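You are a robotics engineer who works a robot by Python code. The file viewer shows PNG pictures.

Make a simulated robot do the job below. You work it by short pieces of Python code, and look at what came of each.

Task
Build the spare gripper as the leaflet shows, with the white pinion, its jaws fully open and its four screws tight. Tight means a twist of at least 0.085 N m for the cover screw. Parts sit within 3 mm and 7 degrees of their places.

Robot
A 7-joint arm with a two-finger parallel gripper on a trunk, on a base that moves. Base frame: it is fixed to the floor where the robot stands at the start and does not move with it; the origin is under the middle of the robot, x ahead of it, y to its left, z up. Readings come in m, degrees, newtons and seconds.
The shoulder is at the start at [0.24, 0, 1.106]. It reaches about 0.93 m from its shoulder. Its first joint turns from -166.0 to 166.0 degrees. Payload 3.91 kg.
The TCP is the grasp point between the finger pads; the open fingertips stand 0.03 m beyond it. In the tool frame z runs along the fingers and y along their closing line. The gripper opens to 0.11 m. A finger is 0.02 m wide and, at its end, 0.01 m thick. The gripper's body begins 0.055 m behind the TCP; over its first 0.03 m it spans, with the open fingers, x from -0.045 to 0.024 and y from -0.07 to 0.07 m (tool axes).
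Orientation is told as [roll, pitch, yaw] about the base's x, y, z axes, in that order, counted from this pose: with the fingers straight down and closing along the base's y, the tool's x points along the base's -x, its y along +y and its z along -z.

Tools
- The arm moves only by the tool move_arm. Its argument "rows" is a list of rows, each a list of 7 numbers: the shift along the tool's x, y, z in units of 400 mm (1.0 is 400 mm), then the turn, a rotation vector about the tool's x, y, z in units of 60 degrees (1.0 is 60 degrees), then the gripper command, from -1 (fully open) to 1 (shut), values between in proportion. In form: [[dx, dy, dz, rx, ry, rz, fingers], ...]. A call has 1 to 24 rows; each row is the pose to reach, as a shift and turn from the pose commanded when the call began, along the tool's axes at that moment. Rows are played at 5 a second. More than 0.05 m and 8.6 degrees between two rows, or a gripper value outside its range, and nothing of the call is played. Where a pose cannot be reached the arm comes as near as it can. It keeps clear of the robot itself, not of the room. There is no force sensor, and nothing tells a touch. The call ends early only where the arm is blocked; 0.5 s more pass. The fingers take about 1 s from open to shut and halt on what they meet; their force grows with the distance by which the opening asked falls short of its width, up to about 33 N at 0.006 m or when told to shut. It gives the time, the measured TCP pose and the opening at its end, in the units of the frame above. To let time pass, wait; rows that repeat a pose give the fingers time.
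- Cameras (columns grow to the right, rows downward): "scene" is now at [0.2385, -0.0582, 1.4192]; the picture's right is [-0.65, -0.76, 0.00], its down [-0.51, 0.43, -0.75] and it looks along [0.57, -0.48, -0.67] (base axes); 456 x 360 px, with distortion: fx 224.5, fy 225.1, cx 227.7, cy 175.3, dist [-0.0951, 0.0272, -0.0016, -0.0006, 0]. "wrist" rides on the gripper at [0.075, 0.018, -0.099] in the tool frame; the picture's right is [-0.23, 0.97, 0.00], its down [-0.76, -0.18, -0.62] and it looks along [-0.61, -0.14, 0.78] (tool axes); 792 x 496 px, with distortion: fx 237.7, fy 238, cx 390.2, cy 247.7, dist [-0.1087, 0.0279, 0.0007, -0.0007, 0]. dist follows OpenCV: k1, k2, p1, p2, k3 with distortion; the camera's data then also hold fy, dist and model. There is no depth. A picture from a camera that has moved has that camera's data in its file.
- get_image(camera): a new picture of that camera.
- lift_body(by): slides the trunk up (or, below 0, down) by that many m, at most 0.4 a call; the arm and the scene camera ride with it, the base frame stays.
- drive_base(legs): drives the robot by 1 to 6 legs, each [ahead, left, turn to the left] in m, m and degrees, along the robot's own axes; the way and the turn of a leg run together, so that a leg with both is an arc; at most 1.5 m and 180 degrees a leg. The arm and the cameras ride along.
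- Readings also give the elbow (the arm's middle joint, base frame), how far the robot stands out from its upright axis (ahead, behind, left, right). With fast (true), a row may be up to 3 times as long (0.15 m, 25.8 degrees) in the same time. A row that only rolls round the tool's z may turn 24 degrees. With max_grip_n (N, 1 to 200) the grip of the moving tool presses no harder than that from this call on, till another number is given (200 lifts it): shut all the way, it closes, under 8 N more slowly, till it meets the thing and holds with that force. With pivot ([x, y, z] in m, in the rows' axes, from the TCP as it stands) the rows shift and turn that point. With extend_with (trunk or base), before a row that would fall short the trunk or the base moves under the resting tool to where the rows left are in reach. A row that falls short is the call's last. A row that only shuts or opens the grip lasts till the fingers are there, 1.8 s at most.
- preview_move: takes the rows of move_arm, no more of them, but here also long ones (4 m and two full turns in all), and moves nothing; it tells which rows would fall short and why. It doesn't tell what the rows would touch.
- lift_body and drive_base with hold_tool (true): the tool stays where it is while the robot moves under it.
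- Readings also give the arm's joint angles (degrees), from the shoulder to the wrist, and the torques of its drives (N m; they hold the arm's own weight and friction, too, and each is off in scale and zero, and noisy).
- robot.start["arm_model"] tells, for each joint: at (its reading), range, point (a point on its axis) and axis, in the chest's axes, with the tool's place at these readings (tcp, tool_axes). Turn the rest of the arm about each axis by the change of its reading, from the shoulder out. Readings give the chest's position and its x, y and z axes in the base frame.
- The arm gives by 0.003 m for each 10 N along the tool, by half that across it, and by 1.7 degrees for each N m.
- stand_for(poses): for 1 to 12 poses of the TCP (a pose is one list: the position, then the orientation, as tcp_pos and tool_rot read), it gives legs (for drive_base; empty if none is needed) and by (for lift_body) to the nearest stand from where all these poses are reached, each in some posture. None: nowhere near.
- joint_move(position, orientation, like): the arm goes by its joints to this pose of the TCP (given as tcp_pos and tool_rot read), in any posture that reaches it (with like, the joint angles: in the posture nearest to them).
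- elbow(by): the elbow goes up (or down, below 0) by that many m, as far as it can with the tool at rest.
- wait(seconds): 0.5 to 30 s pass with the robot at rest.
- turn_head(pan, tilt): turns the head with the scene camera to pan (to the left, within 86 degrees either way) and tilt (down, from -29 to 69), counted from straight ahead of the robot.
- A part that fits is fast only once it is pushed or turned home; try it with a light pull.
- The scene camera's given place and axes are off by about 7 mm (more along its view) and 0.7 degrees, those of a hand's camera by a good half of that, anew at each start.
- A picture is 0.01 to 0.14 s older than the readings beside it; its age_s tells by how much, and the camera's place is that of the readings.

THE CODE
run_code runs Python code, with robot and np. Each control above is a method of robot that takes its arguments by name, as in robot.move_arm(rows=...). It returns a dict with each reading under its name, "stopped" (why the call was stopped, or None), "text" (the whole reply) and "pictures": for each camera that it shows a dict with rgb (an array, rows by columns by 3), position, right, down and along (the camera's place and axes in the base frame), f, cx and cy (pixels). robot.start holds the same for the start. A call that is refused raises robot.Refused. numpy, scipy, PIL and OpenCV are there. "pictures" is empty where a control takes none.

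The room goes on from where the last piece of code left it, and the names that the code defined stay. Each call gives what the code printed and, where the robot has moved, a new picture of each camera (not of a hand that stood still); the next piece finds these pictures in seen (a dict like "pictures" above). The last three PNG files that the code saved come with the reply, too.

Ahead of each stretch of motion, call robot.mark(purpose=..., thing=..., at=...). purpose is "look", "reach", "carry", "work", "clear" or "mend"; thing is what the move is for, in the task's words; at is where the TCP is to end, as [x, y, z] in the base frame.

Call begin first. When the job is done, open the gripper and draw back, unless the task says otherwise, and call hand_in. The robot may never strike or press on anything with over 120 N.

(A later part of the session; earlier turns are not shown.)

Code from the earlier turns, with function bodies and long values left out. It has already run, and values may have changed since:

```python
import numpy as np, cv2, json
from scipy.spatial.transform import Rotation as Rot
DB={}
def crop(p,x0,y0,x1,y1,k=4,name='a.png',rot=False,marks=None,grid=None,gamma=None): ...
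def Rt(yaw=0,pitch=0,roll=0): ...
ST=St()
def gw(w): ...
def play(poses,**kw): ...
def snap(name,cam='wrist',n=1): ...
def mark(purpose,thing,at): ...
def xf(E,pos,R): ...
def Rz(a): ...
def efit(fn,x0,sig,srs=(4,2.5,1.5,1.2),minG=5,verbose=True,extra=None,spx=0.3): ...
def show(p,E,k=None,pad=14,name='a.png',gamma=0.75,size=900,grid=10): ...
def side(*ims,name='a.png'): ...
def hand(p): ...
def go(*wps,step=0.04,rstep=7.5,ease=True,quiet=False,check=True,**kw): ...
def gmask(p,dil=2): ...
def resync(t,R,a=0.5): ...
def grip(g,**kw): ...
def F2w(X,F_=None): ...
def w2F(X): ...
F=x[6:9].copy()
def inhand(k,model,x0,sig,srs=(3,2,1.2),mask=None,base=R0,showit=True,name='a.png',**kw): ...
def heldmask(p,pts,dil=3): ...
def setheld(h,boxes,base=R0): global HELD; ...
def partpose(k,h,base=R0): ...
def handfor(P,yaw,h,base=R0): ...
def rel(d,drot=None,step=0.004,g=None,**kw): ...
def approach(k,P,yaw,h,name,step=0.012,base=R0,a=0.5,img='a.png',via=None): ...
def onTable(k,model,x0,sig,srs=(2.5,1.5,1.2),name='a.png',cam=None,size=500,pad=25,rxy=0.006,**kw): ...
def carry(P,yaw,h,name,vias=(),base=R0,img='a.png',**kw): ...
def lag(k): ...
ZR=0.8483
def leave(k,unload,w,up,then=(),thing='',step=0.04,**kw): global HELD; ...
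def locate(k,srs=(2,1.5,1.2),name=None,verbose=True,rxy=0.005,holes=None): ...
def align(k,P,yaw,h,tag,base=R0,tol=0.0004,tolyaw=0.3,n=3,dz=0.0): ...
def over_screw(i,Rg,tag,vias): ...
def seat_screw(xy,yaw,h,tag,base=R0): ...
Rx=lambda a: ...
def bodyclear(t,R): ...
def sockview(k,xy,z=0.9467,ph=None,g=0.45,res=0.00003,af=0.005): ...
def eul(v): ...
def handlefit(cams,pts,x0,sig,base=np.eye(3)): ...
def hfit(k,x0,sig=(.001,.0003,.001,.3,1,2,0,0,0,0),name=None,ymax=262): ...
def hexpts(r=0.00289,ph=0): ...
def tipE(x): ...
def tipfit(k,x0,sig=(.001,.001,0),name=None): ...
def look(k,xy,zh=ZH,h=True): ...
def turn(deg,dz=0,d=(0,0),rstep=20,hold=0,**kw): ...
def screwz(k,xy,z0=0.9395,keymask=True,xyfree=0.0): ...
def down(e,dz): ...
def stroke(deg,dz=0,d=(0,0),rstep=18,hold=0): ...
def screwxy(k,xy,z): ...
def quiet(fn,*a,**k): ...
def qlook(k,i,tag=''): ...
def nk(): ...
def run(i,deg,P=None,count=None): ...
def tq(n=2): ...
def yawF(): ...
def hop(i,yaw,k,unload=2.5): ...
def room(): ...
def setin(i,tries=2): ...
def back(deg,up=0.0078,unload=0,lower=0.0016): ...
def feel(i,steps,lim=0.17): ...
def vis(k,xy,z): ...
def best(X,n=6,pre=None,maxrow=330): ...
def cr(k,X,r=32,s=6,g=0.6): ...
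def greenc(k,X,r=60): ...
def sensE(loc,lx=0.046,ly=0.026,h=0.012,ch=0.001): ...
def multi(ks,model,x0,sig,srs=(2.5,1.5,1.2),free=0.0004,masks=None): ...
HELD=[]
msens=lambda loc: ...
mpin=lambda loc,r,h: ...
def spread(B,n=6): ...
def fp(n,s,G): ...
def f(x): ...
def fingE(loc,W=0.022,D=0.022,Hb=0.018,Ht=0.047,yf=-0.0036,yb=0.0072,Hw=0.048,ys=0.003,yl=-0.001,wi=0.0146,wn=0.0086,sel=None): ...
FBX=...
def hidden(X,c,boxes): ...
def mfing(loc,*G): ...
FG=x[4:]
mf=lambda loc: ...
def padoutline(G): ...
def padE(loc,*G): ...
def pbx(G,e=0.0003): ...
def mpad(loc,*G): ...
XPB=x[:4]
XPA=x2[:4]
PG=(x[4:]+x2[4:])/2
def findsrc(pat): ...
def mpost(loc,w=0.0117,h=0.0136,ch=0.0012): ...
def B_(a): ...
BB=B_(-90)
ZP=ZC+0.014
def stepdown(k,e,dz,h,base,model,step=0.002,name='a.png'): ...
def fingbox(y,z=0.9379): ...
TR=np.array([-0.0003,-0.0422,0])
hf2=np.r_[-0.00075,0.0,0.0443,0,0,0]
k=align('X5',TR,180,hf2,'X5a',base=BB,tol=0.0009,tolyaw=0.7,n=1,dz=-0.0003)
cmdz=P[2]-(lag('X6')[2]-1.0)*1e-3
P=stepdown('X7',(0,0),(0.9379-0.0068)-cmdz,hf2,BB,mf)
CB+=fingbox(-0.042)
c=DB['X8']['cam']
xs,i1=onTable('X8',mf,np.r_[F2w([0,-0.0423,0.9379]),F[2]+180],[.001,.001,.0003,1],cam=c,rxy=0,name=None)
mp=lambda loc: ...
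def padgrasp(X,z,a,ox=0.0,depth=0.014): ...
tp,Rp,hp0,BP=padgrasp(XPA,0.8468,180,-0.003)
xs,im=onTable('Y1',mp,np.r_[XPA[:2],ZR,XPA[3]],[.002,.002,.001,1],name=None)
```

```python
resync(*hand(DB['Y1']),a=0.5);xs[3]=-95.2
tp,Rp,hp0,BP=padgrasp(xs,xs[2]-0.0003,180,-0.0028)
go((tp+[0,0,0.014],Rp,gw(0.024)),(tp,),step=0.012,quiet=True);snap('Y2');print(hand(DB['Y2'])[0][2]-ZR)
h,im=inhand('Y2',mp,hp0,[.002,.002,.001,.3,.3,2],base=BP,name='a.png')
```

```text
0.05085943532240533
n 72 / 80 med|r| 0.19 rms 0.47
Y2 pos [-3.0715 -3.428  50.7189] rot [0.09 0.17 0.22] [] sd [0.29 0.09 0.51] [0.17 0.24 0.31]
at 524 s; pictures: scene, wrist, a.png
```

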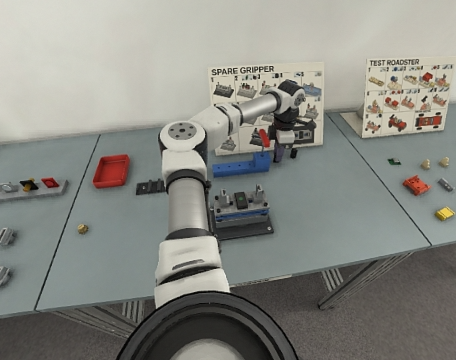

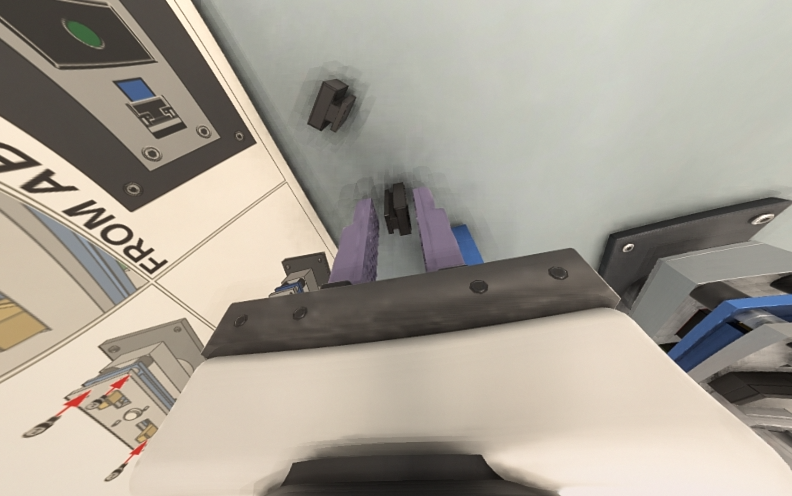

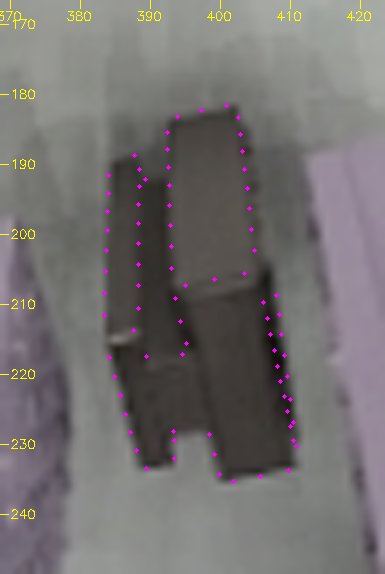

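```python
grip(1);snap('Y3');h0=np.r_[h[0],-0.0041,h[2],0,0,0];assert 0.011<ST.r['grip_width']<0.015
hpa,im=inhand('Y3',mp,h0,[.001,.0005,.0005,0,0,1],base=BP,name=None)
PBH=[([-.010,-.011,0],[.010,.003,.035])];setheld(hpa,PBH,BP);ZT=0.9379+FG[6];ZL=0.9379+FG[2]
TR=np.array([-0.0005,-0.0428,0]);mark('carry','pad',handfor(TR+[0,0,ZL+0.011],180,hpa,BP)[0])
p0=ST.p.copy()
carry(TR+[0,0,ZT+0.012],180,hpa,'Y4',vias=[(p0+[0,-0.002,0.025],ST.R),(p0+[-0.005,-0.008,0.065],ST.R),([0.98,-0.44,1.045],Rt(55)),([0.875,-0.35,1.068],Rt(10)),(F2w(TR+[0.006,-0.002,1.066]),)],base=BP,img='a.png')
h2,im2=inhand('Y4',mp,hpa,[.001,.0005,.001,0,0,1],base=BP,name=None);side(im,im2,name='b.png')
```

```text
grip 0.0124 None t 524.5
n 34 / 80 med|r| 0.2 rms 0.4
Y3 pos [-3.3365 -4.3059 50.693 ] rot [0.   0.   0.06] [] sd [0.23 0.08 0.45] [0.   0.   0.38]
Y4 hand(F) [  -2.13  -40.9  1048.28] rpy(F) [ 0.28  0.02 -0.13] vis-read [-1.  -0.5 -1.2] [ 0.16 -0.09 -0.1 ] vis-cmd [ 1.7 -2.4 -0.5] n 166 rms 0.26
  part(F) mm [  1.18 -44.96 997.57] rpy [ -0.28  -0.02 179.93]
n 35 / 80 med|r| 0.19 rms 0.37
Y4 pos [-3.64   -4.2795 51.0098] rot [0.   0.   0.51] [] sd [0.36 0.1  0.71] [0.   0.   0.38]
at 528 s; pictures: scene, wrist, a.png, b.png
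```

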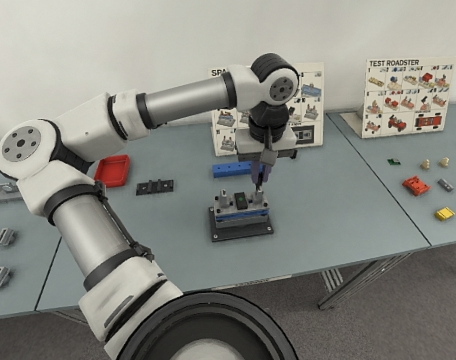

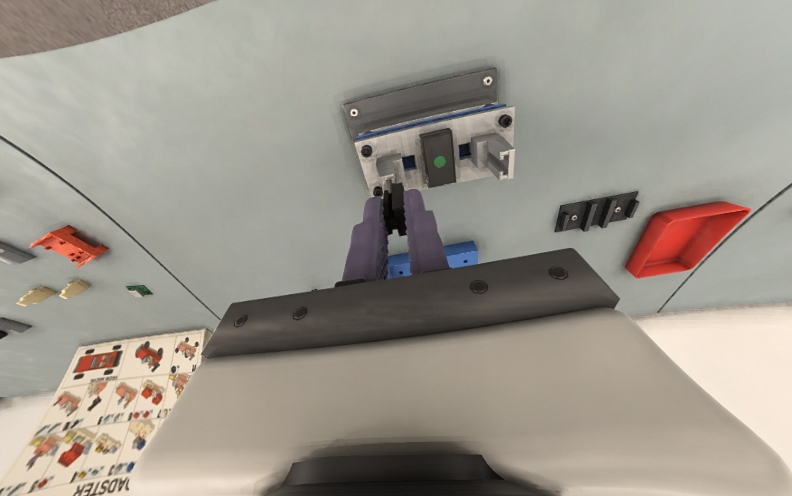

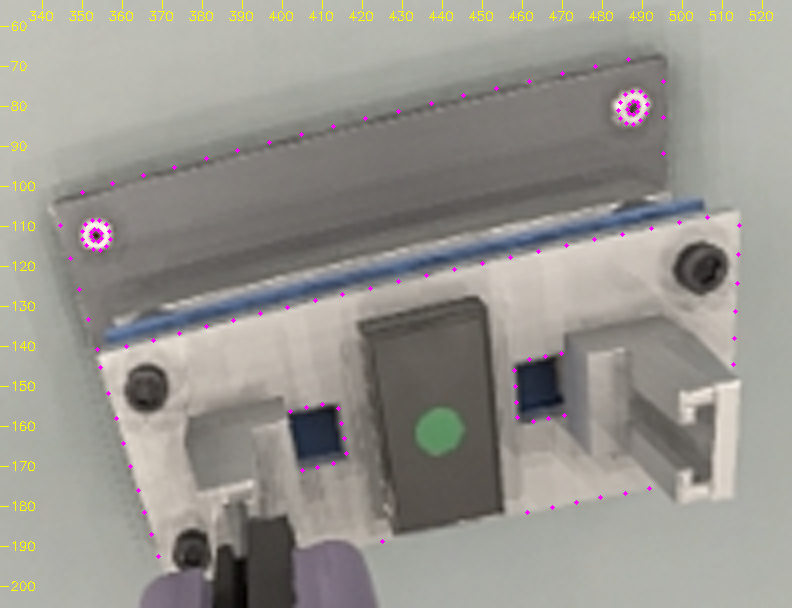

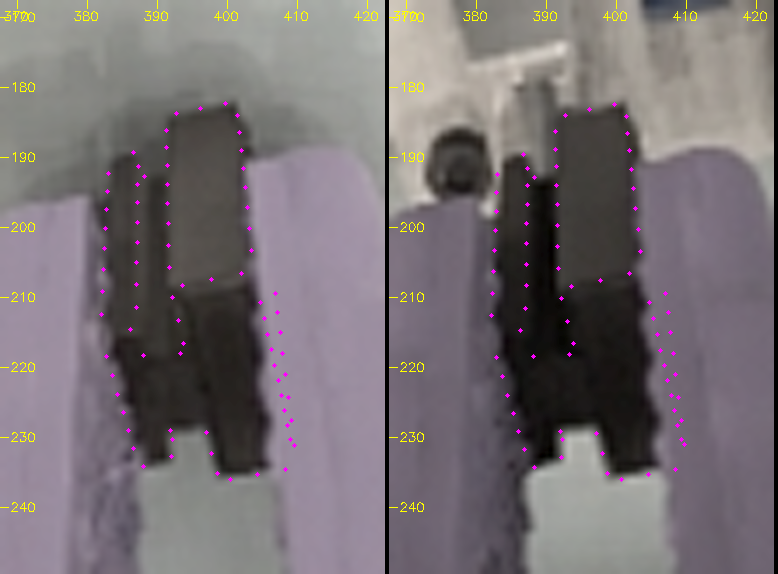

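```python
def fingfit(k,s,y0,sig=(.0005,.001,0.0002,1),name=None,size=420):
    p=DB[k];c=p['cam'];m=gmask(p)|heldmask(p,HELD,2);x0=np.r_[F2w([-0.0003,y0,0.9379]),F[2]+(0 if s>0 else 180)];loc=Rz(-x0[3])@(c['position']-x0[:3])
    fn=lambda x:[(c,xf(mf(loc),x[:3],Rz(x[3])),m)]
    x,sd=efit(fn,x0,sig,(2,1.5,1.2),minG=4,verbose=False);P=w2F(x[:3]);print(k,'finger',s,(P*1e3).round(2),'yaw',(x[3]-F[2]).round(2),'sd',(sd[:3]*1e3).round(2),sd[3].round(2))
    return P,x[3]-F[2],show(*fn(x)[0][:2],name=name,size=size,pad=6,gamma=1.0)
PR,yr,i1=fingfit('Y4',-1,-0.0428);PLf,yl_,i2=fingfit('Y4',1,0.0422);side(i1,i2)
```

```text
Y4 finger -1 [ -0.64 -42.45 937.9 ] yaw 179.27 sd [0.1  0.07 0.19] 0.37
Y4 finger 1 [ -0.66  41.31 937.85] yaw -0.05 sd [0.08 0.08 0.18] 0.3
at 528 s; pictures: a.png
```

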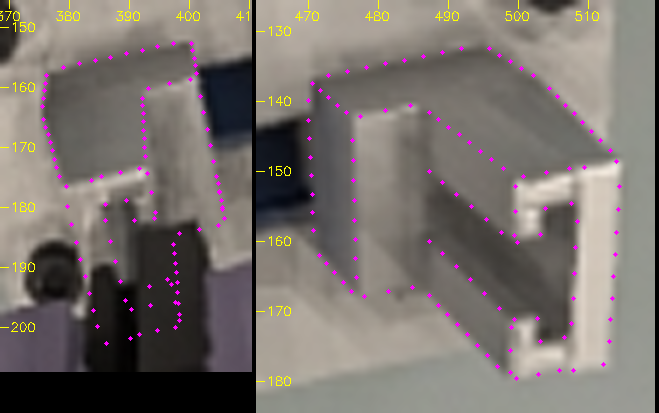

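```python
hpa=np.r_[-0.0035,-0.0043,0.0509,0,0,0.2];setheld(hpa,PBH,BP);TR=np.array([-0.00055,-0.04255,0])
approach('Y4',TR+[0,0,ZT+0.002],180,hpa,'Y5',step=0.004,img=None,base=BP,a=0.7,via=0.005)
PR,yr,i1=fingfit('Y5',-1,-0.0425);PLf,yl_,i2=fingfit('Y5',1,0.0418)
side(i1,crop(DB['Y5'],372,160,412,205,16,None,grid=5,gamma=0.8))
```

```text
Y5 hand(F) [  -4.58  -36.97 1037.8 ] rpy(F) [ 0.29  0.06 -0.05] vis-read [-1.1  0.3 -1.8] [ 0.14 -0.04 -0.05] vis-cmd [-0.6  1.3 -1.2] n 162 rms 0.26
   tau [-0.44, 11.08, -8.42, -1.24, 0.18, -0.01, -0.01] w 0.0124
  part(F) mm [ -1.14 -41.01 986.88] rpy [  -0.29   -0.06 -179.85]
Y5 finger -1 [ -0.73 -42.46 937.88] yaw 179.51 sd [0.11 0.08 0.19] 0.48
Y5 finger 1 [ -0.65  41.41 937.85] yaw -0.15 sd [0.09 0.08 0.17] 0.28
at 529 s; pictures: scene, wrist, a.png
```

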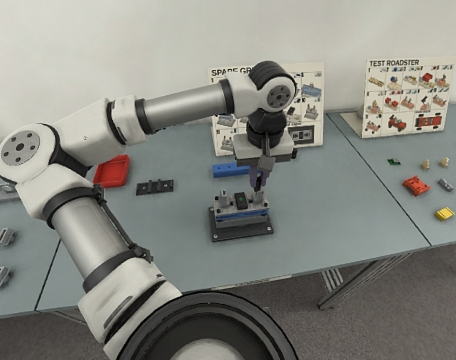

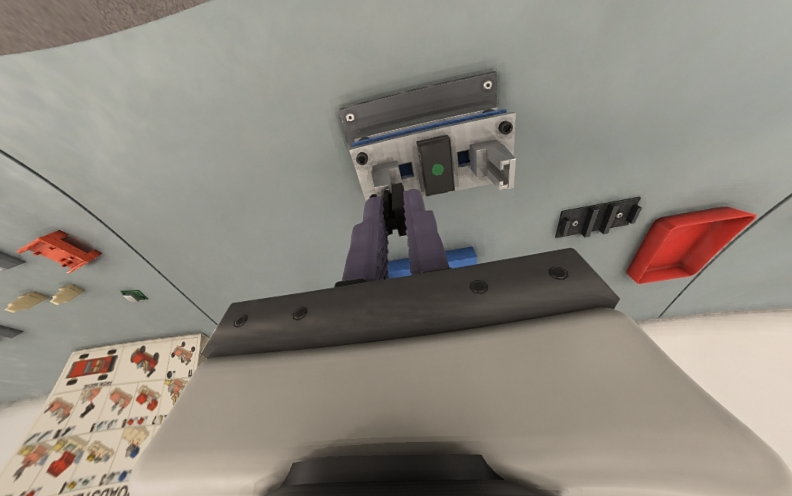

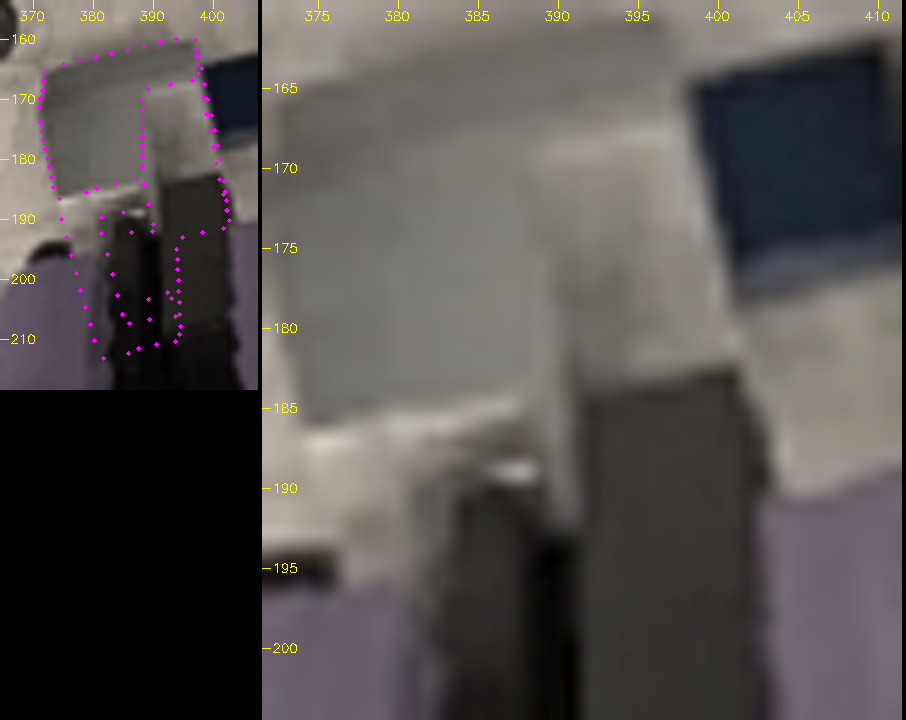

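```python
def padalign(k,s,h,B,tag,n=3,gain=0.8,tol=(0.00035,0.00025),y0=0.0423):
    for i in range(n+1):
        Pf,yf,im=quiet(fingfit,k,s,s*y0);P,Rp_=quiet(partpose,k,h,B);e=Pf+[0,s*0.0001,0]-P
        print(k,'pad',(P*1e3).round(2),'finger',(Pf*1e3).round(2),'e',(e[:2]*1e3).round(2),'rpy',Rot.from_matrix(Rp_).as_euler('xyz',degrees=True).round(2))
        if (abs(e[0])<tol[0] and abs(e[1])<tol[1]) or i==n: return k,e
        rel([e[0]*gain,e[1]*gain,0],quiet=True);k='%s_%d'%(tag,i);snap(k);quiet(locate,k)
k,e=padalign('Y5',-1,hpa,BP,'Y5a',n=2);crop(DB[k],372,160,412,205,16,'a.png',grid=5,gamma=0.8);
```

```text
Y5 pad [ -1.14 -41.01 986.88] finger [ -0.74 -42.44 937.88] e [ 0.4  -1.53] rpy [  -0.29   -0.06 -179.85]
Y5a_0 pad [ -0.43 -42.71 987.39] finger [ -0.72 -42.54 937.87] e [-0.3   0.08] rpy [  -0.34   -0.03 -179.85]
at 530 s; pictures: scene, wrist, a.png
```

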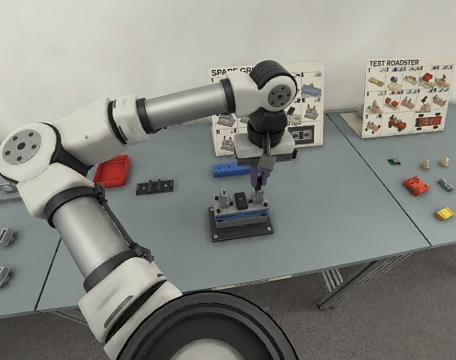

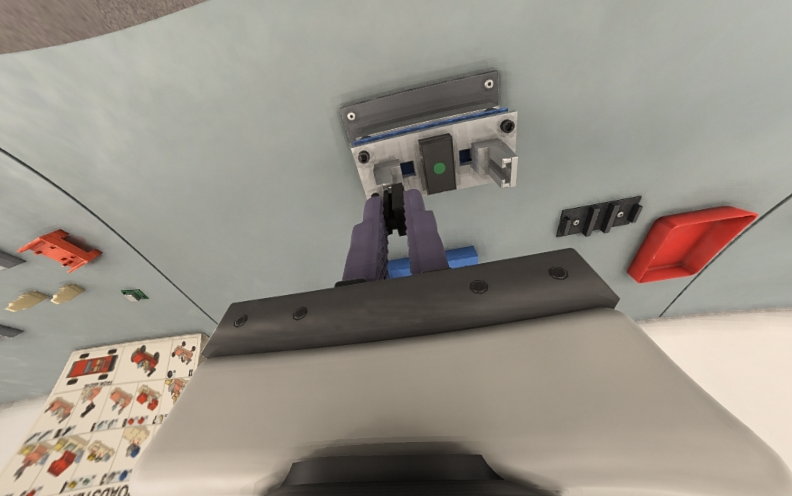

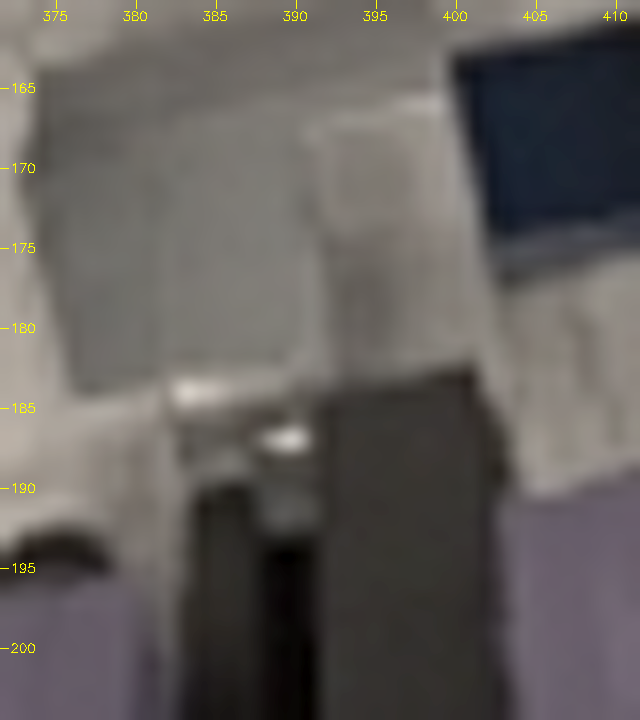

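```python
P=stepdown('Y6',(-0.0001,0.0001),-0.005,hpa,BP,mp,step=0.0013,name=None);fingfit('Y6',-1,-0.0425);crop(DB['Y6'],372,160,412,205,16,'a.png',grid=5,gamma=0.8);
```

```text
Y6 hand(F) [  -4.58  -37.66 1033.79] rpy(F) [ 0.27 -0.01 -0.04] vis-read [-0.7  0.2 -1.2] [ 0.15 -0.05 -0.04] vis-cmd [-0.8  1.7 -0.2] n 164 rms 0.24
  part(F) mm [ -1.08 -41.73 982.87] rpy [  -0.27    0.01 -179.84]
   lag [-0.8  1.7 -0.2] tau [-0.42, 10.9, -8.04, -1.15, 0.17, 0.08, 0.05] w 0.0124
Y6 pos [-3.5275 -4.2823 51.0632] rot [0.   0.05 0.22] [] sd [0.35 0.11 0.77] [0.   0.46 0.38]
Y6 finger -1 [ -0.91 -41.93 937.85] yaw 180.01 sd [0.12 0.09 0.19] 0.51
at 531 s; pictures: scene, wrist, a.png
```

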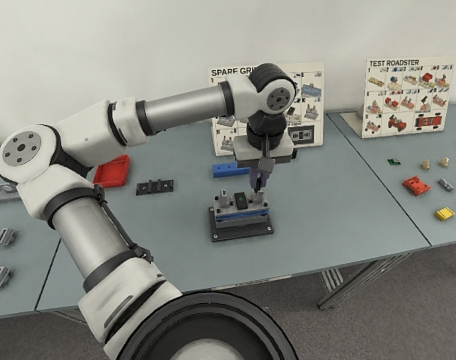

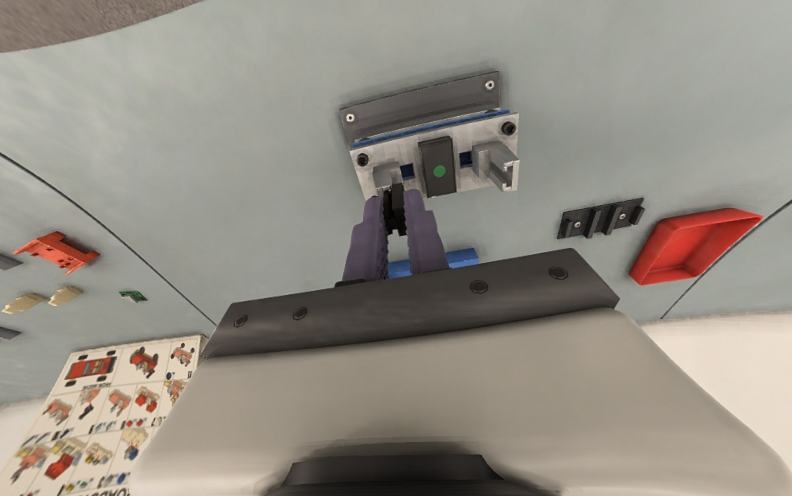

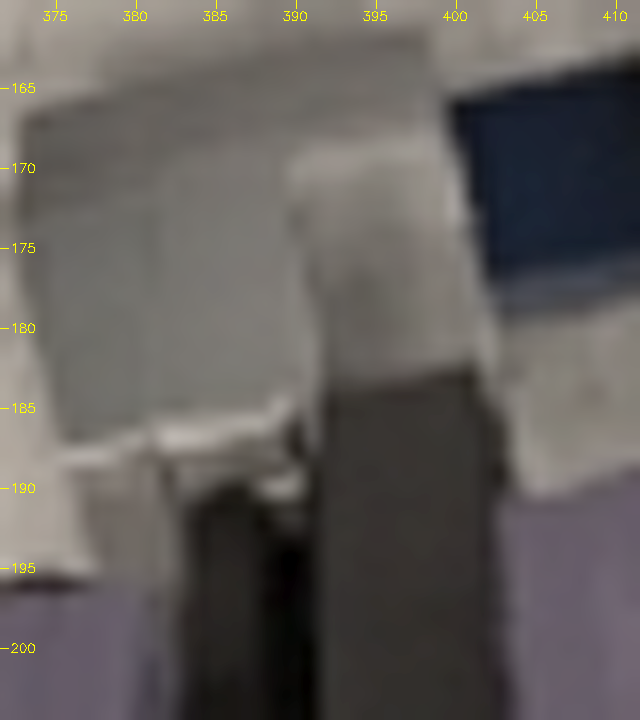

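```python
mark('work','pad',handfor(TR+[0,0,0.9685],180,hpa,BP)[0])
P=stepdown('Y7',(0.0003,-0.0008),-0.0143,hpa,BP,mp,step=0.0025,name=None);fingfit('Y7',-1,-0.0425);fingfit('Y7',1,0.0418);crop(DB['Y7'],365,160,420,240,10,'a.png',grid=5,gamma=0.8);
```

```text
Y7 hand(F) [  -3.7   -37.76 1018.86] rpy(F) [ 0.25 -0.   -0.1 ] vis-read [-0.2  0.1 -1.6] [ 0.16 -0.14 -0.1 ] vis-cmd [-0.2  2.4 -0.8] n 164 rms 0.25
  part(F) mm [ -0.21 -41.84 967.94] rpy [  -0.25    0.   -179.9 ]
   lag [-0.2  2.4 -0.8] tau [-0.27, 11.27, -8.71, -1.16, 0.19, -0.03, 0.0] w 0.0124
Y7 pos [-3.613  -4.3513 50.9874] rot [0.   0.04 0.62] [] sd [0.38 0.11 0.8 ] [0.   0.44 0.4 ]
Y7 finger -1 [ -0.48 -41.95 937.95] yaw 179.19 sd [0.13 0.11 0.19] 0.58
Y7 finger 1 [ -0.74  41.29 937.84] yaw -0.14 sd [0.09 0.08 0.17] 0.25
at 532 s; pictures: scene, wrist, a.png
```

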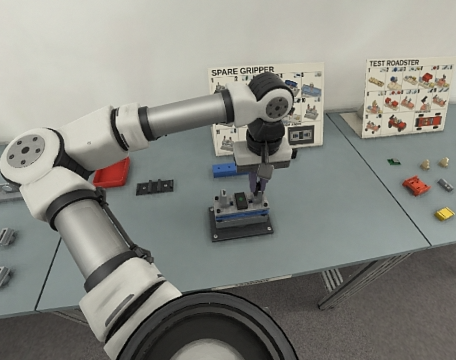

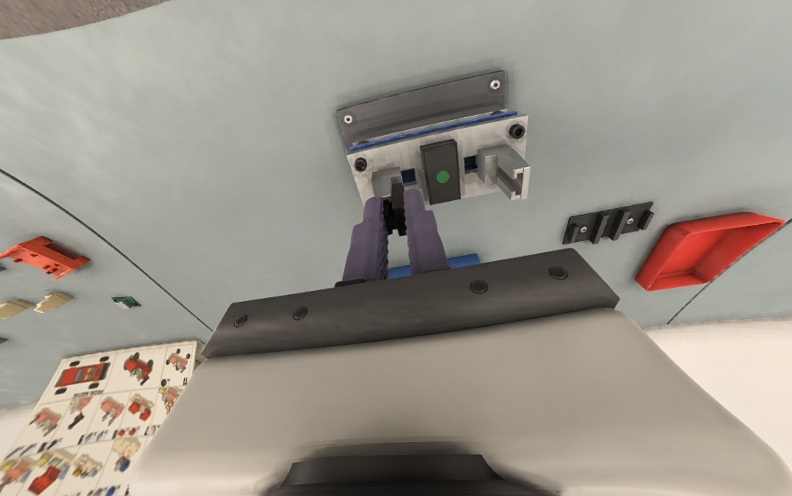

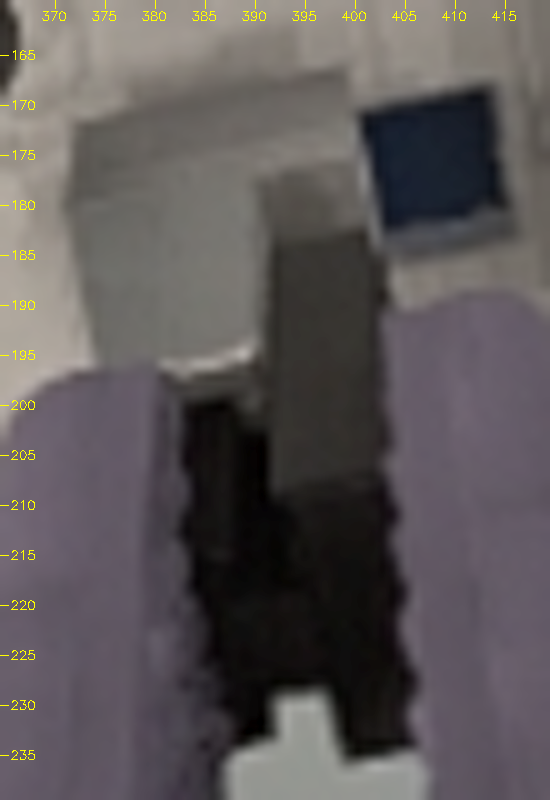

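```python
p0=ST.p+Rz(F[2])@[0,-0.0007,-0.0008];mark('clear','pad',p0+[0,0,0.016])
play([(p0,ST.R,ST.g),(p0,ST.R,ST.g)]+[(p0,ST.R,gw(0.021))]*4);HELD=[];snap('Y8');locate('Y8');c=DB['Y8']['cam']
def padfit(k,s,z0,y0=0.0423,sig=(.0003,.0005,.003,0),name=None,size=420):
    p=DB[k];c=p['cam'];m=gmask(p);x0=np.r_[F2w([-0.0005,s*y0,z0]),F[2]+(0 if s>0 else 180)];loc=Rz(-x0[3])@(c['position']-x0[:3])
    E=mp(loc);keep=~hidden(E[:,:3]+[0,0,z0-0.9379],loc+[0,0,z0-0.9379],FBX)
    fn=lambda x:[(c,xf(E[keep],x[:3],Rz(x[3])),m)]
    x,sd=efit(fn,x0,sig,(3,2,1.5,1.2),minG=4,verbose=False);P=w2F(x[:3]);print(k,'pad',s,(P*1e3).round(2),'sd',(sd[:3]*1e3).round(2))
    return P,show(*fn(x)[0][:2],name=name,size=size,pad=10,gamma=0.6)
side(crop(DB['Y8'],365,160,420,240,10,None,grid=5,gamma=0.7),padfit('Y8',-1,0.958)[1])
```

```text
Y8 hand(F) [  -3.8   -38.54 1018.07] rpy(F) [-0.14  0.08 -0.06] vis-read [-1.5 -0.4 -1.3] [ 0.2  -0.12 -0.07] vis-cmd [-0.3  2.3 -0.8] n 165 rms 0.31
Y8 pad -1 [ -0.71 -42.6  956.15] sd [0.23 0.07 0.45]
at 534 s; pictures: scene, wrist, a.png
```

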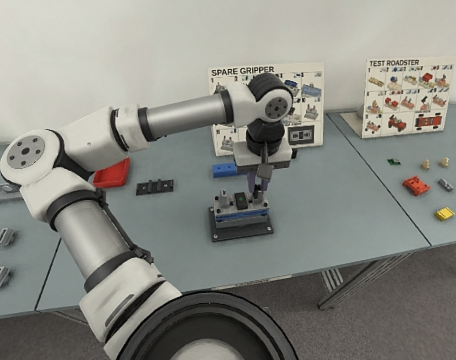

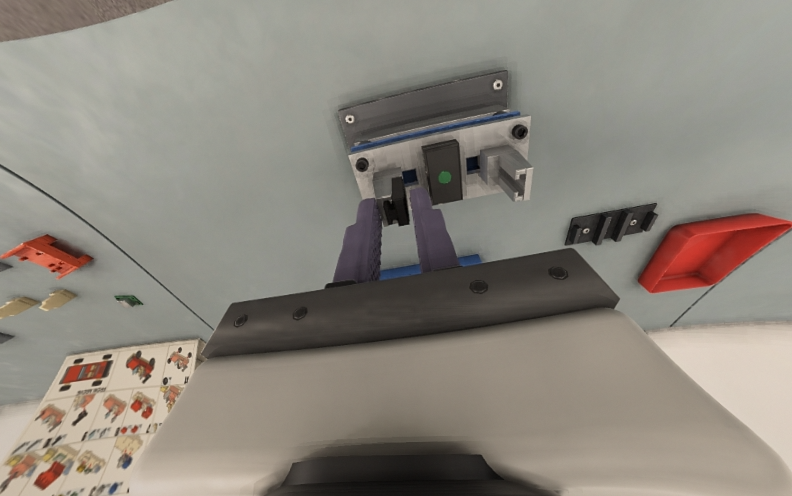

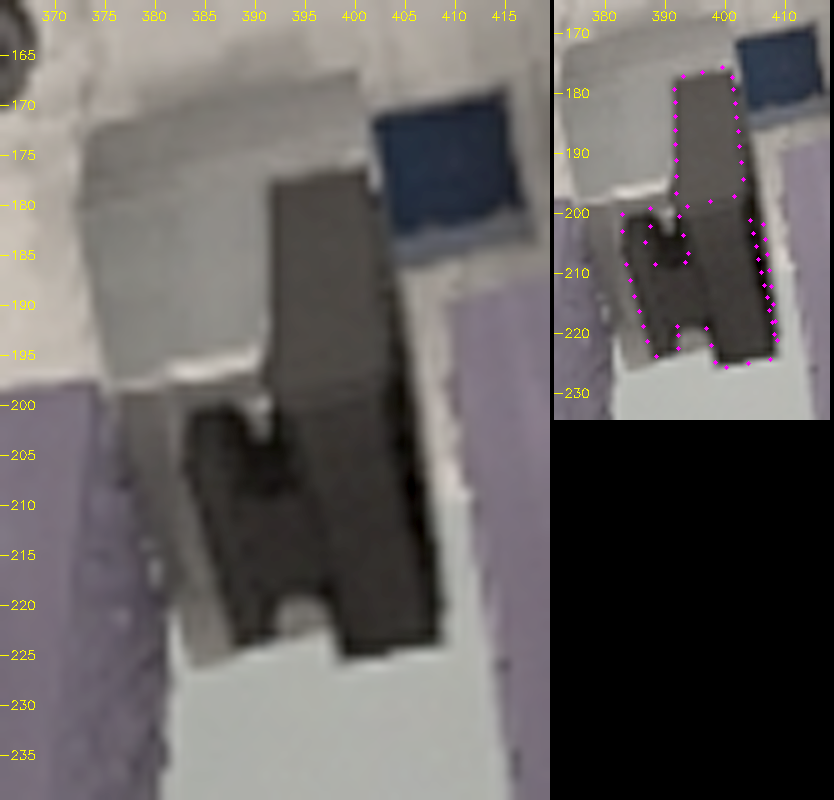

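```python
def presspad(k,tag,s):
    t,_=DB[k]['loc'];p0=ST.p.copy();mark('work','pad',[t[0],t[1],ZL+PG[7]+0.03])
    up=ZL+PG[7]+0.005+0.03-t[2];dn=ZL+PG[7]+0.03-0.0045-t[2]
    play([(p0+[0,0,up*0.6],ST.R,ST.g),(p0+[0,0,up],ST.R,ST.g)]+[(p0+[0,0,up],ST.R,gw(0.004))]*4+[(p0+[0,0,up+(dn-up)*f],ST.R,gw(0.004)) for f in(0.25,0.5,0.75,1)])
    snap(tag);t,_=locate(tag);print('fingertips z',(t[2]-0.03)*1e3,'lag',lag(tag).round(1),ST.r['joint torques'],ST.r['grip_width'])
presspad('Y8','Y9',-1);crop(DB['Y9'],365,160,420,240,10,'a.png',grid=5,gamma=0.7);
```

```text
Y9 hand(F) [  -3.91  -38.26 1023.09] rpy(F) [-0.22 -0.24 -0.  ] vis-read [-1.5  0.6 -1.1] [ 0.21 -0.14 -0.06] vis-cmd [-0.4  2.6  6. ] n 167 rms 0.26
fingertips z 993.089421346732 lag [-0.4  2.6  6. ] [0.11, 8.34, -2.14, 0.23, 0.25, -0.3, -0.01] 0.0031
at 537 s; pictures: scene, wrist, a.png
```

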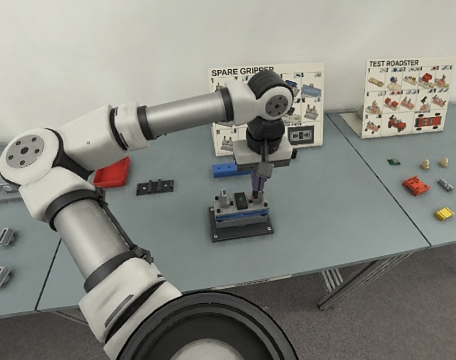

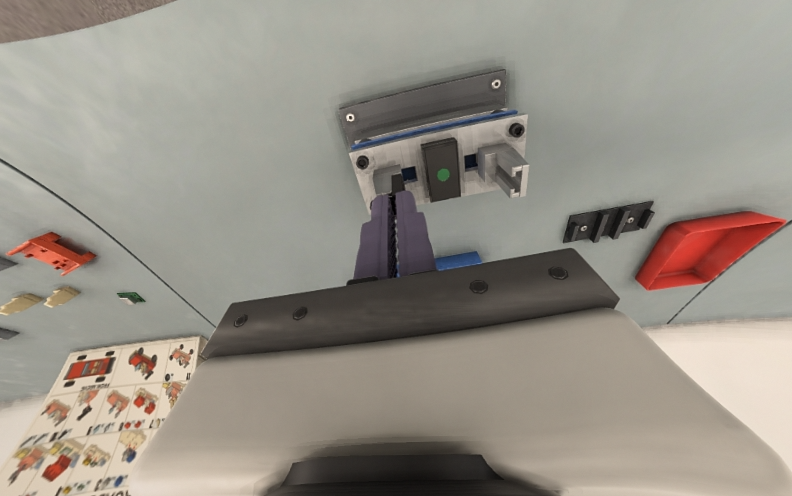

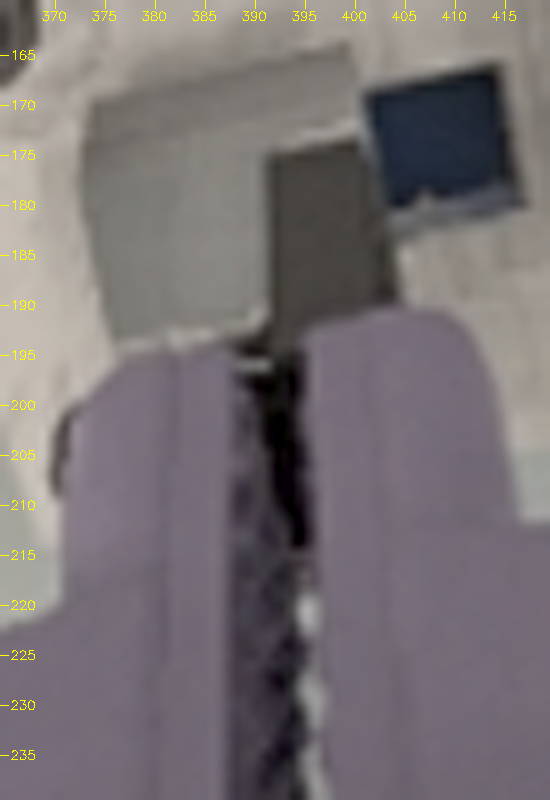

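```python
mark('clear','pad',ST.p+[0,0,0.024]);p0=ST.p.copy()
play([(p0+[0,0,0.008],ST.R,ST.g),(p0+[0,0,0.016],ST.R,gw(0.012)),(p0+[0,0,0.024],ST.R,gw(0.026))])
def padbox(y): s=np.sign(y);return [([-.01,min(y-s*.011,y+s*.003),ZL],[.01,max(y-s*.011,y+s*.003),ZL+.035])]
CB+=padbox(-0.0425);snap('Y10');locate('Y10');P,i1=padfit('Y10',-1,0.9565);fingfit('Y10',1,0.0418)
tp,Rp,hp0,BP=padgrasp(XPB,0.8468,0,0.0,0.008);mark('reach','pad',tp);print(tp,hp0)
go(([0.90,-0.39,1.045],Rt(15),gw(0.028)),([1.02,-0.49,1.01],Rp),(tp+[-0.004,-0.002,0.055],),(tp+[0,0,0.024],));snap('Z1')
xs,im=onTable('Z1',mp,np.r_[XPB[:2],ZR,XPB[3]],[.002,.002,.001,1],name=None);side(i1,im)
```

```text
Y10 hand(F) [  -4.08  -39.02 1040.5 ] rpy(F) [-0.21  0.16 -0.01] vis-read [-1.2  0.8 -1.9] [ 0.16 -0.07 -0.08] vis-cmd [-0.6  1.8 -0.6] n 166 rms 0.24
Y10 pad -1 [ -0.46 -42.44 956.15] sd [0.24 0.07 0.55]
Y10 finger 1 [ -0.68  41.43 937.88] yaw -0.11 sd [0.08 0.08 0.18] 0.28
[ 1.0647 -0.5119  0.9035] [0.     0.0041 0.0567 0.     0.     0.    ]
t 540.2 tcp [ 1.065  -0.5105  0.9297] rpy [ 0.3   0.3  42.15] w 0.0279 err_mm [0.3 1.4 2.2] rot [0.02 0.42 0.25] stop None
   q [2.5, 95.2, 95.5, 54.4, 82.3, 88.8, 81.3] tau [-0.23, 19.65, -7.73, -0.12, 0.19, -0.06, 0.04] elbow [ 0.839 -0.228  1.139]
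n 73 / 85 med|r| 0.2 rms 0.33
Z1 pos [1062.52 -508.22  849.41] yaw 41.89 dims [] sd [0.23 0.14 0.59] 0.32
at 540 s; pictures: scene, wrist, a.png
```

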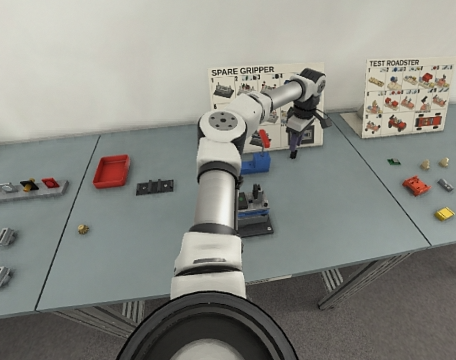

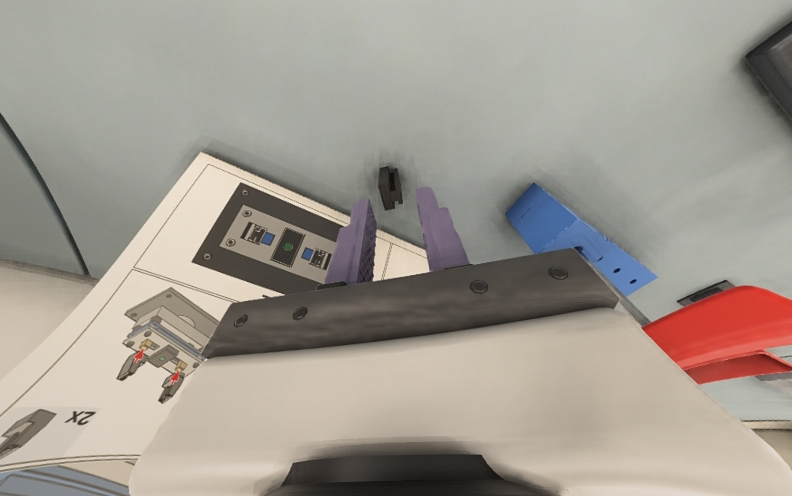

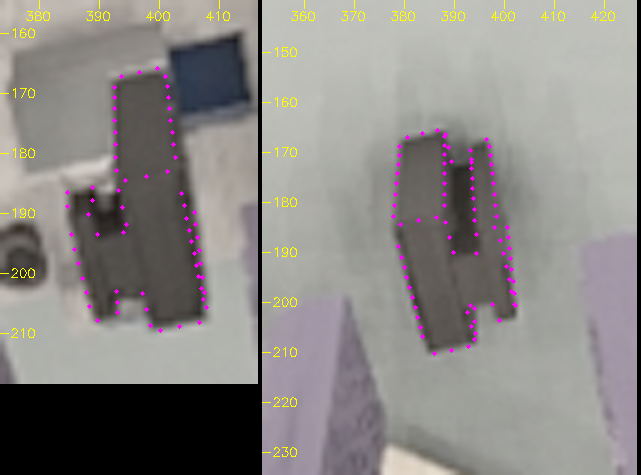

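```python
resync(*hand(DB['Z1']),a=0.5)
tp,Rp,hp0,BP=padgrasp(xs,xs[2]-0.0008,0,0.0,0.008)
go((tp+[0,0,0.012],Rp,gw(0.024)),(tp,),step=0.011,quiet=True);snap('Z2');print(hand(DB['Z2'])[0][2]-ZR)
h,im=inhand('Z2',mp,hp0,[.002,.002,.001,.3,.3,2],base=BP,name=None);assert abs(h[1]-0.0041)<0.0018 and h[2]<0.059
grip(1);snap('Z3');h0=np.r_[h[0],0.0041,h[2],0,0,0];assert 0.011<ST.r['grip_width']<0.015
hpb,im2=inhand('Z3',mp,h0,[.001,.0005,.0005,0,0,1],base=BP,name=None);side(im,im2)
```

```text
0.05608707544235225
n 77 / 85 med|r| 0.17 rms 0.32
Z2 pos [ 0.3164  4.9577 55.8939] rot [ 0.14 -0.12  0.07] [] sd [0.24 0.08 0.49] [0.16 0.24 0.28]
grip 0.0126 None t 542.3
n 44 / 84 med|r| 0.22 rms 0.45
Z3 pos [ 0.1713  4.3335 56.2015] rot [0.   0.   0.05] [] sd [0.22 0.07 0.44] [0.   0.   0.38]
at 542 s; pictures: scene, wrist, a.png
```

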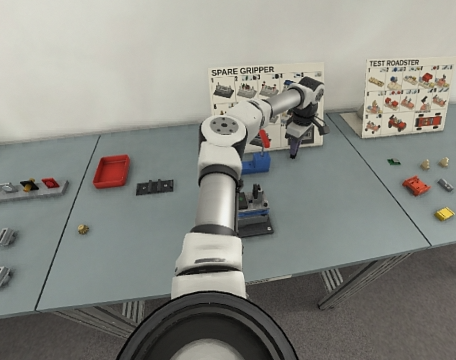

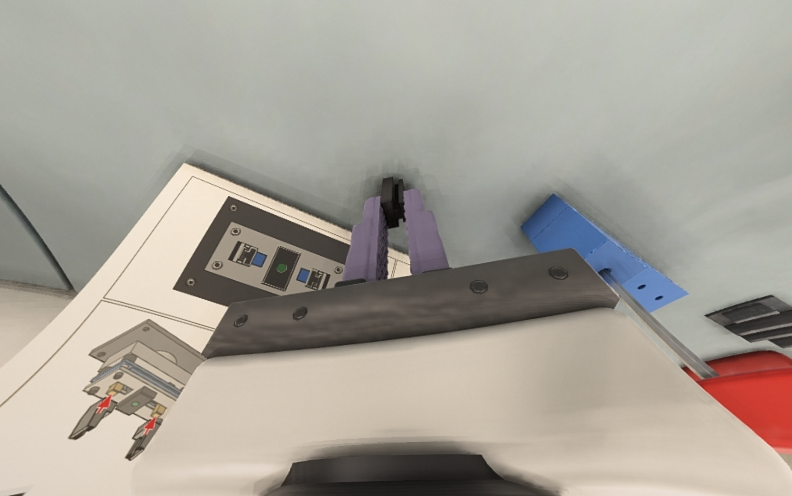

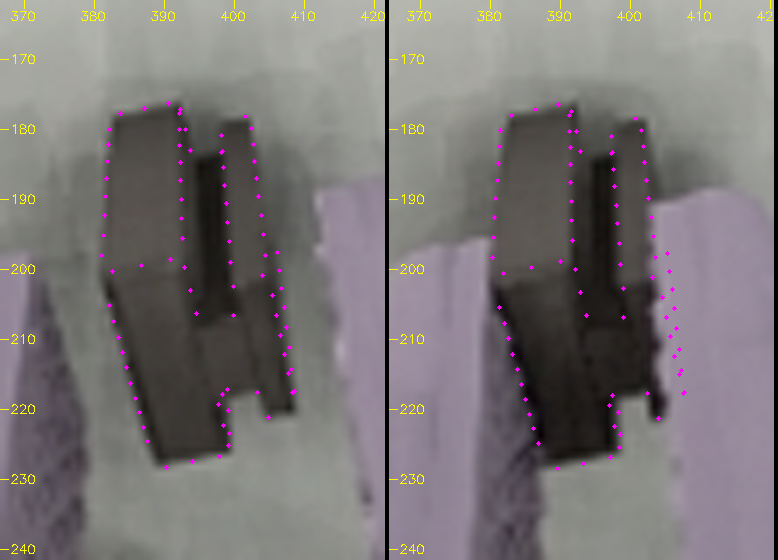

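```python
setheld(hpb,PBH,BP);TL=np.array([-0.0006,0.0415,0]);mark('carry','pad',handfor(TL+[0,0,ZL+0.007],0,hpb,BP)[0])
p0=ST.p.copy()
carry(TL+[0,0,ZT+0.011],0,hpb,'Z4',vias=[(p0+[0,0,0.025],ST.R),(p0+[-0.02,0.005,0.08],ST.R),([0.97,-0.445,1.06],Rt(25)),([0.875,-0.28,1.075],Rt(3)),(F2w(TL+[0.008,-0.008,1.07]),)],base=BP,img=None)
h2,im2=inhand('Z4',mp,hpb,[.001,.0008,.001,1.5,0,1],base=BP,name=None);PLf,yl_,i2=fingfit('Z4',1,0.0415);padfit('Z4',-1,0.9562);side(im2,i2)
```

```text
Z4 hand(F) [  -0.08   38.64 1049.63] rpy(F) [ 0.13 -0.21 -0.1 ] vis-read [-1.3  0.9 -0.8] [ 0.03 -0.03 -0.08] vis-cmd [ 0.3  1.5 -3.6] n 181 rms 0.32
  part(F) mm [ -0.03  43.1  993.44] rpy [ 0.12 -0.21 -0.05]
n 46 / 85 med|r| 0.17 rms 0.31
Z4 pos [ 0.1337  4.9345 56.3889] rot [1.43 0.   0.57] [] sd [0.28 0.12 0.53] [0.27 0.   0.41]
Z4 finger 1 [ -0.62  41.54 937.88] yaw -0.22 sd [0.1  0.08 0.2 ] 0.43
Z4 pad -1 [ -0.75 -42.39 957.07] sd [0.18 0.22 0.44]
at 545 s; pictures: scene, wrist, a.png
```

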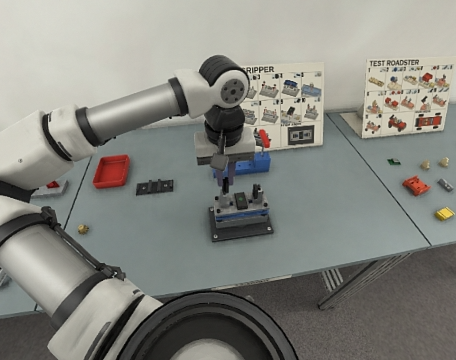

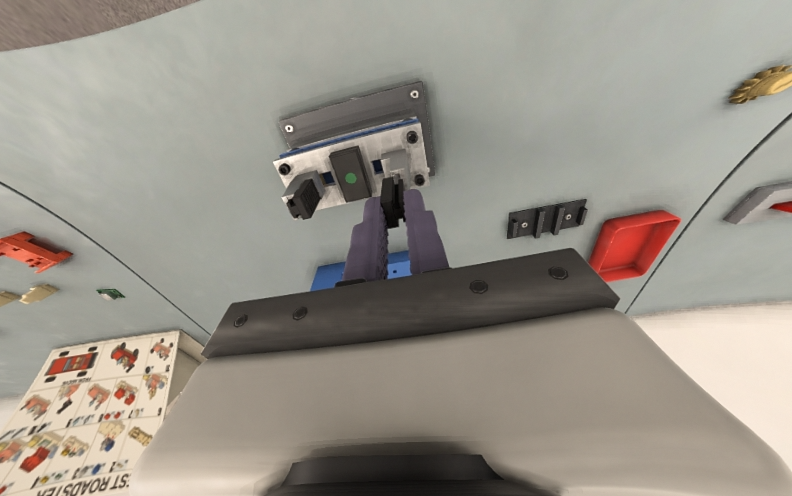

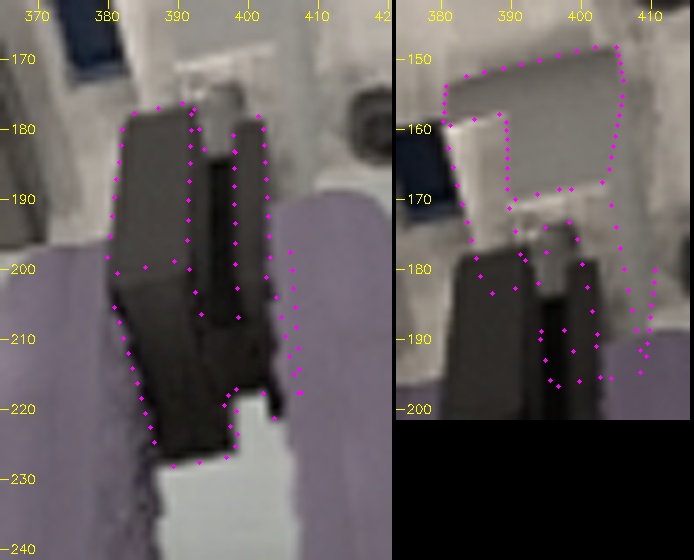

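```python
hpb=np.r_[0.00015,0.0049,0.0562,1.3,0,0.3];setheld(hpb,PBH,BP)
approach('Z4',TL+[0,0.0001,ZT+0.0025],0,hpb,'Z5',step=0.003,img=None,base=BP,a=0.7,via=0.003)
k,e=padalign('Z5',1,hpb,BP,'Z5a',n=2,y0=0.0415);crop(DB[k],372,155,415,205,14,'a.png',grid=5,gamma=0.8);print(k,e)
```

```text
Z5 hand(F) [  -0.02   37.3  1044.49] rpy(F) [-1.64  0.02 -0.43] vis-read [-0.1  0.7  0.1] [-0.01 -0.16 -0.07] vis-cmd [ 0.5 -0.7 -0.4] n 183 rms 0.3
   tau [-0.08, 11.36, -7.7, -1.44, 0.16, -0.07, -0.02] w 0.0126
  part(F) mm [ -0.16  40.59 988.17] rpy [-0.34  0.02 -0.13]
Z5 pad [ -0.16  40.59 988.17] finger [ -0.65  41.69 937.91] e [-0.49  1.19] rpy [-0.34  0.02 -0.13]
Z5a_0 pad [ -1.04  41.39 987.88] finger [ -0.7   41.71 937.89] e [0.34 0.41] rpy [-0.38  0.   -0.19]
Z5a_1 pad [ -1.07  41.28 987.8 ] finger [ -0.77  41.66 937.89] e [0.3  0.48] rpy [-0.36  0.04 -0.16]
Z5a_1 [ 0.0003  0.0005 -0.0499]
at 547 s; pictures: scene, wrist, a.png
```

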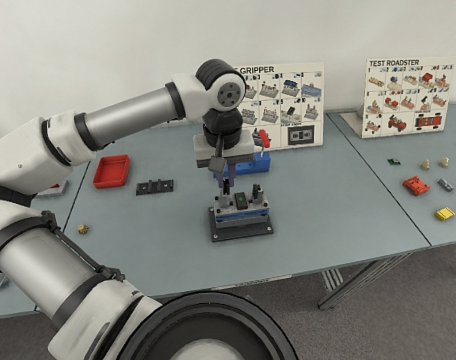

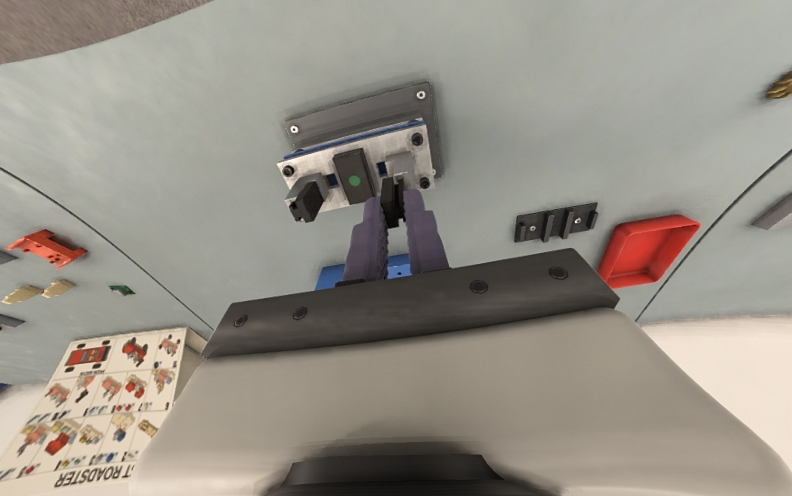

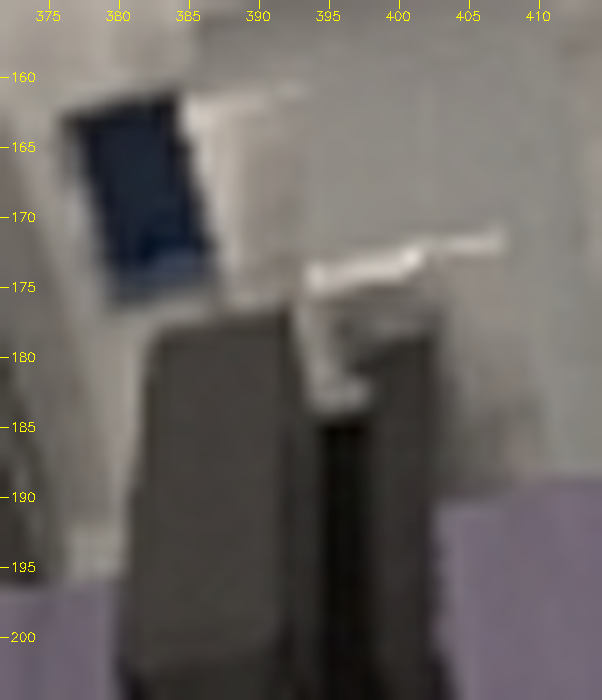

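```python
mark('work','pad',handfor(TL+[0,0,0.9635],0,hpb,BP)[0])
P=stepdown('Z6',(0.0001,0.0002),-0.0058,hpb,BP,mp,step=0.0013,name=None);fingfit('Z6',1,0.0416);crop(DB['Z6'],372,155,415,205,14,'a.png',grid=5,gamma=0.8);
```

```text
Z6 hand(F) [  -0.24   38.65 1038.46] rpy(F) [-1.63 -0.03 -0.47] vis-read [-1.1  1.1 -0.9] [-0.1  -0.09 -0.1 ] vis-cmd [ 0.3 -0.8 -0.6] n 181 rms 0.31
  part(F) mm [ -0.33  41.95 982.14] rpy [-0.33 -0.02 -0.17]
   lag [ 0.3 -0.8 -0.6] tau [-0.47, 10.39, -8.16, -1.34, 0.2, -0.09, 0.01] w 0.0126
Z6 pos [-0.0011  4.8955 56.1564] rot [ 1.3  -0.75  0.66] [] sd [0.29 0.1  0.69] [0.   0.5  0.42]
Z6 finger 1 [ -0.78  41.64 937.88] yaw -0.39 sd [0.1  0.08 0.2 ] 0.4
at 549 s; pictures: scene, wrist, a.png
```

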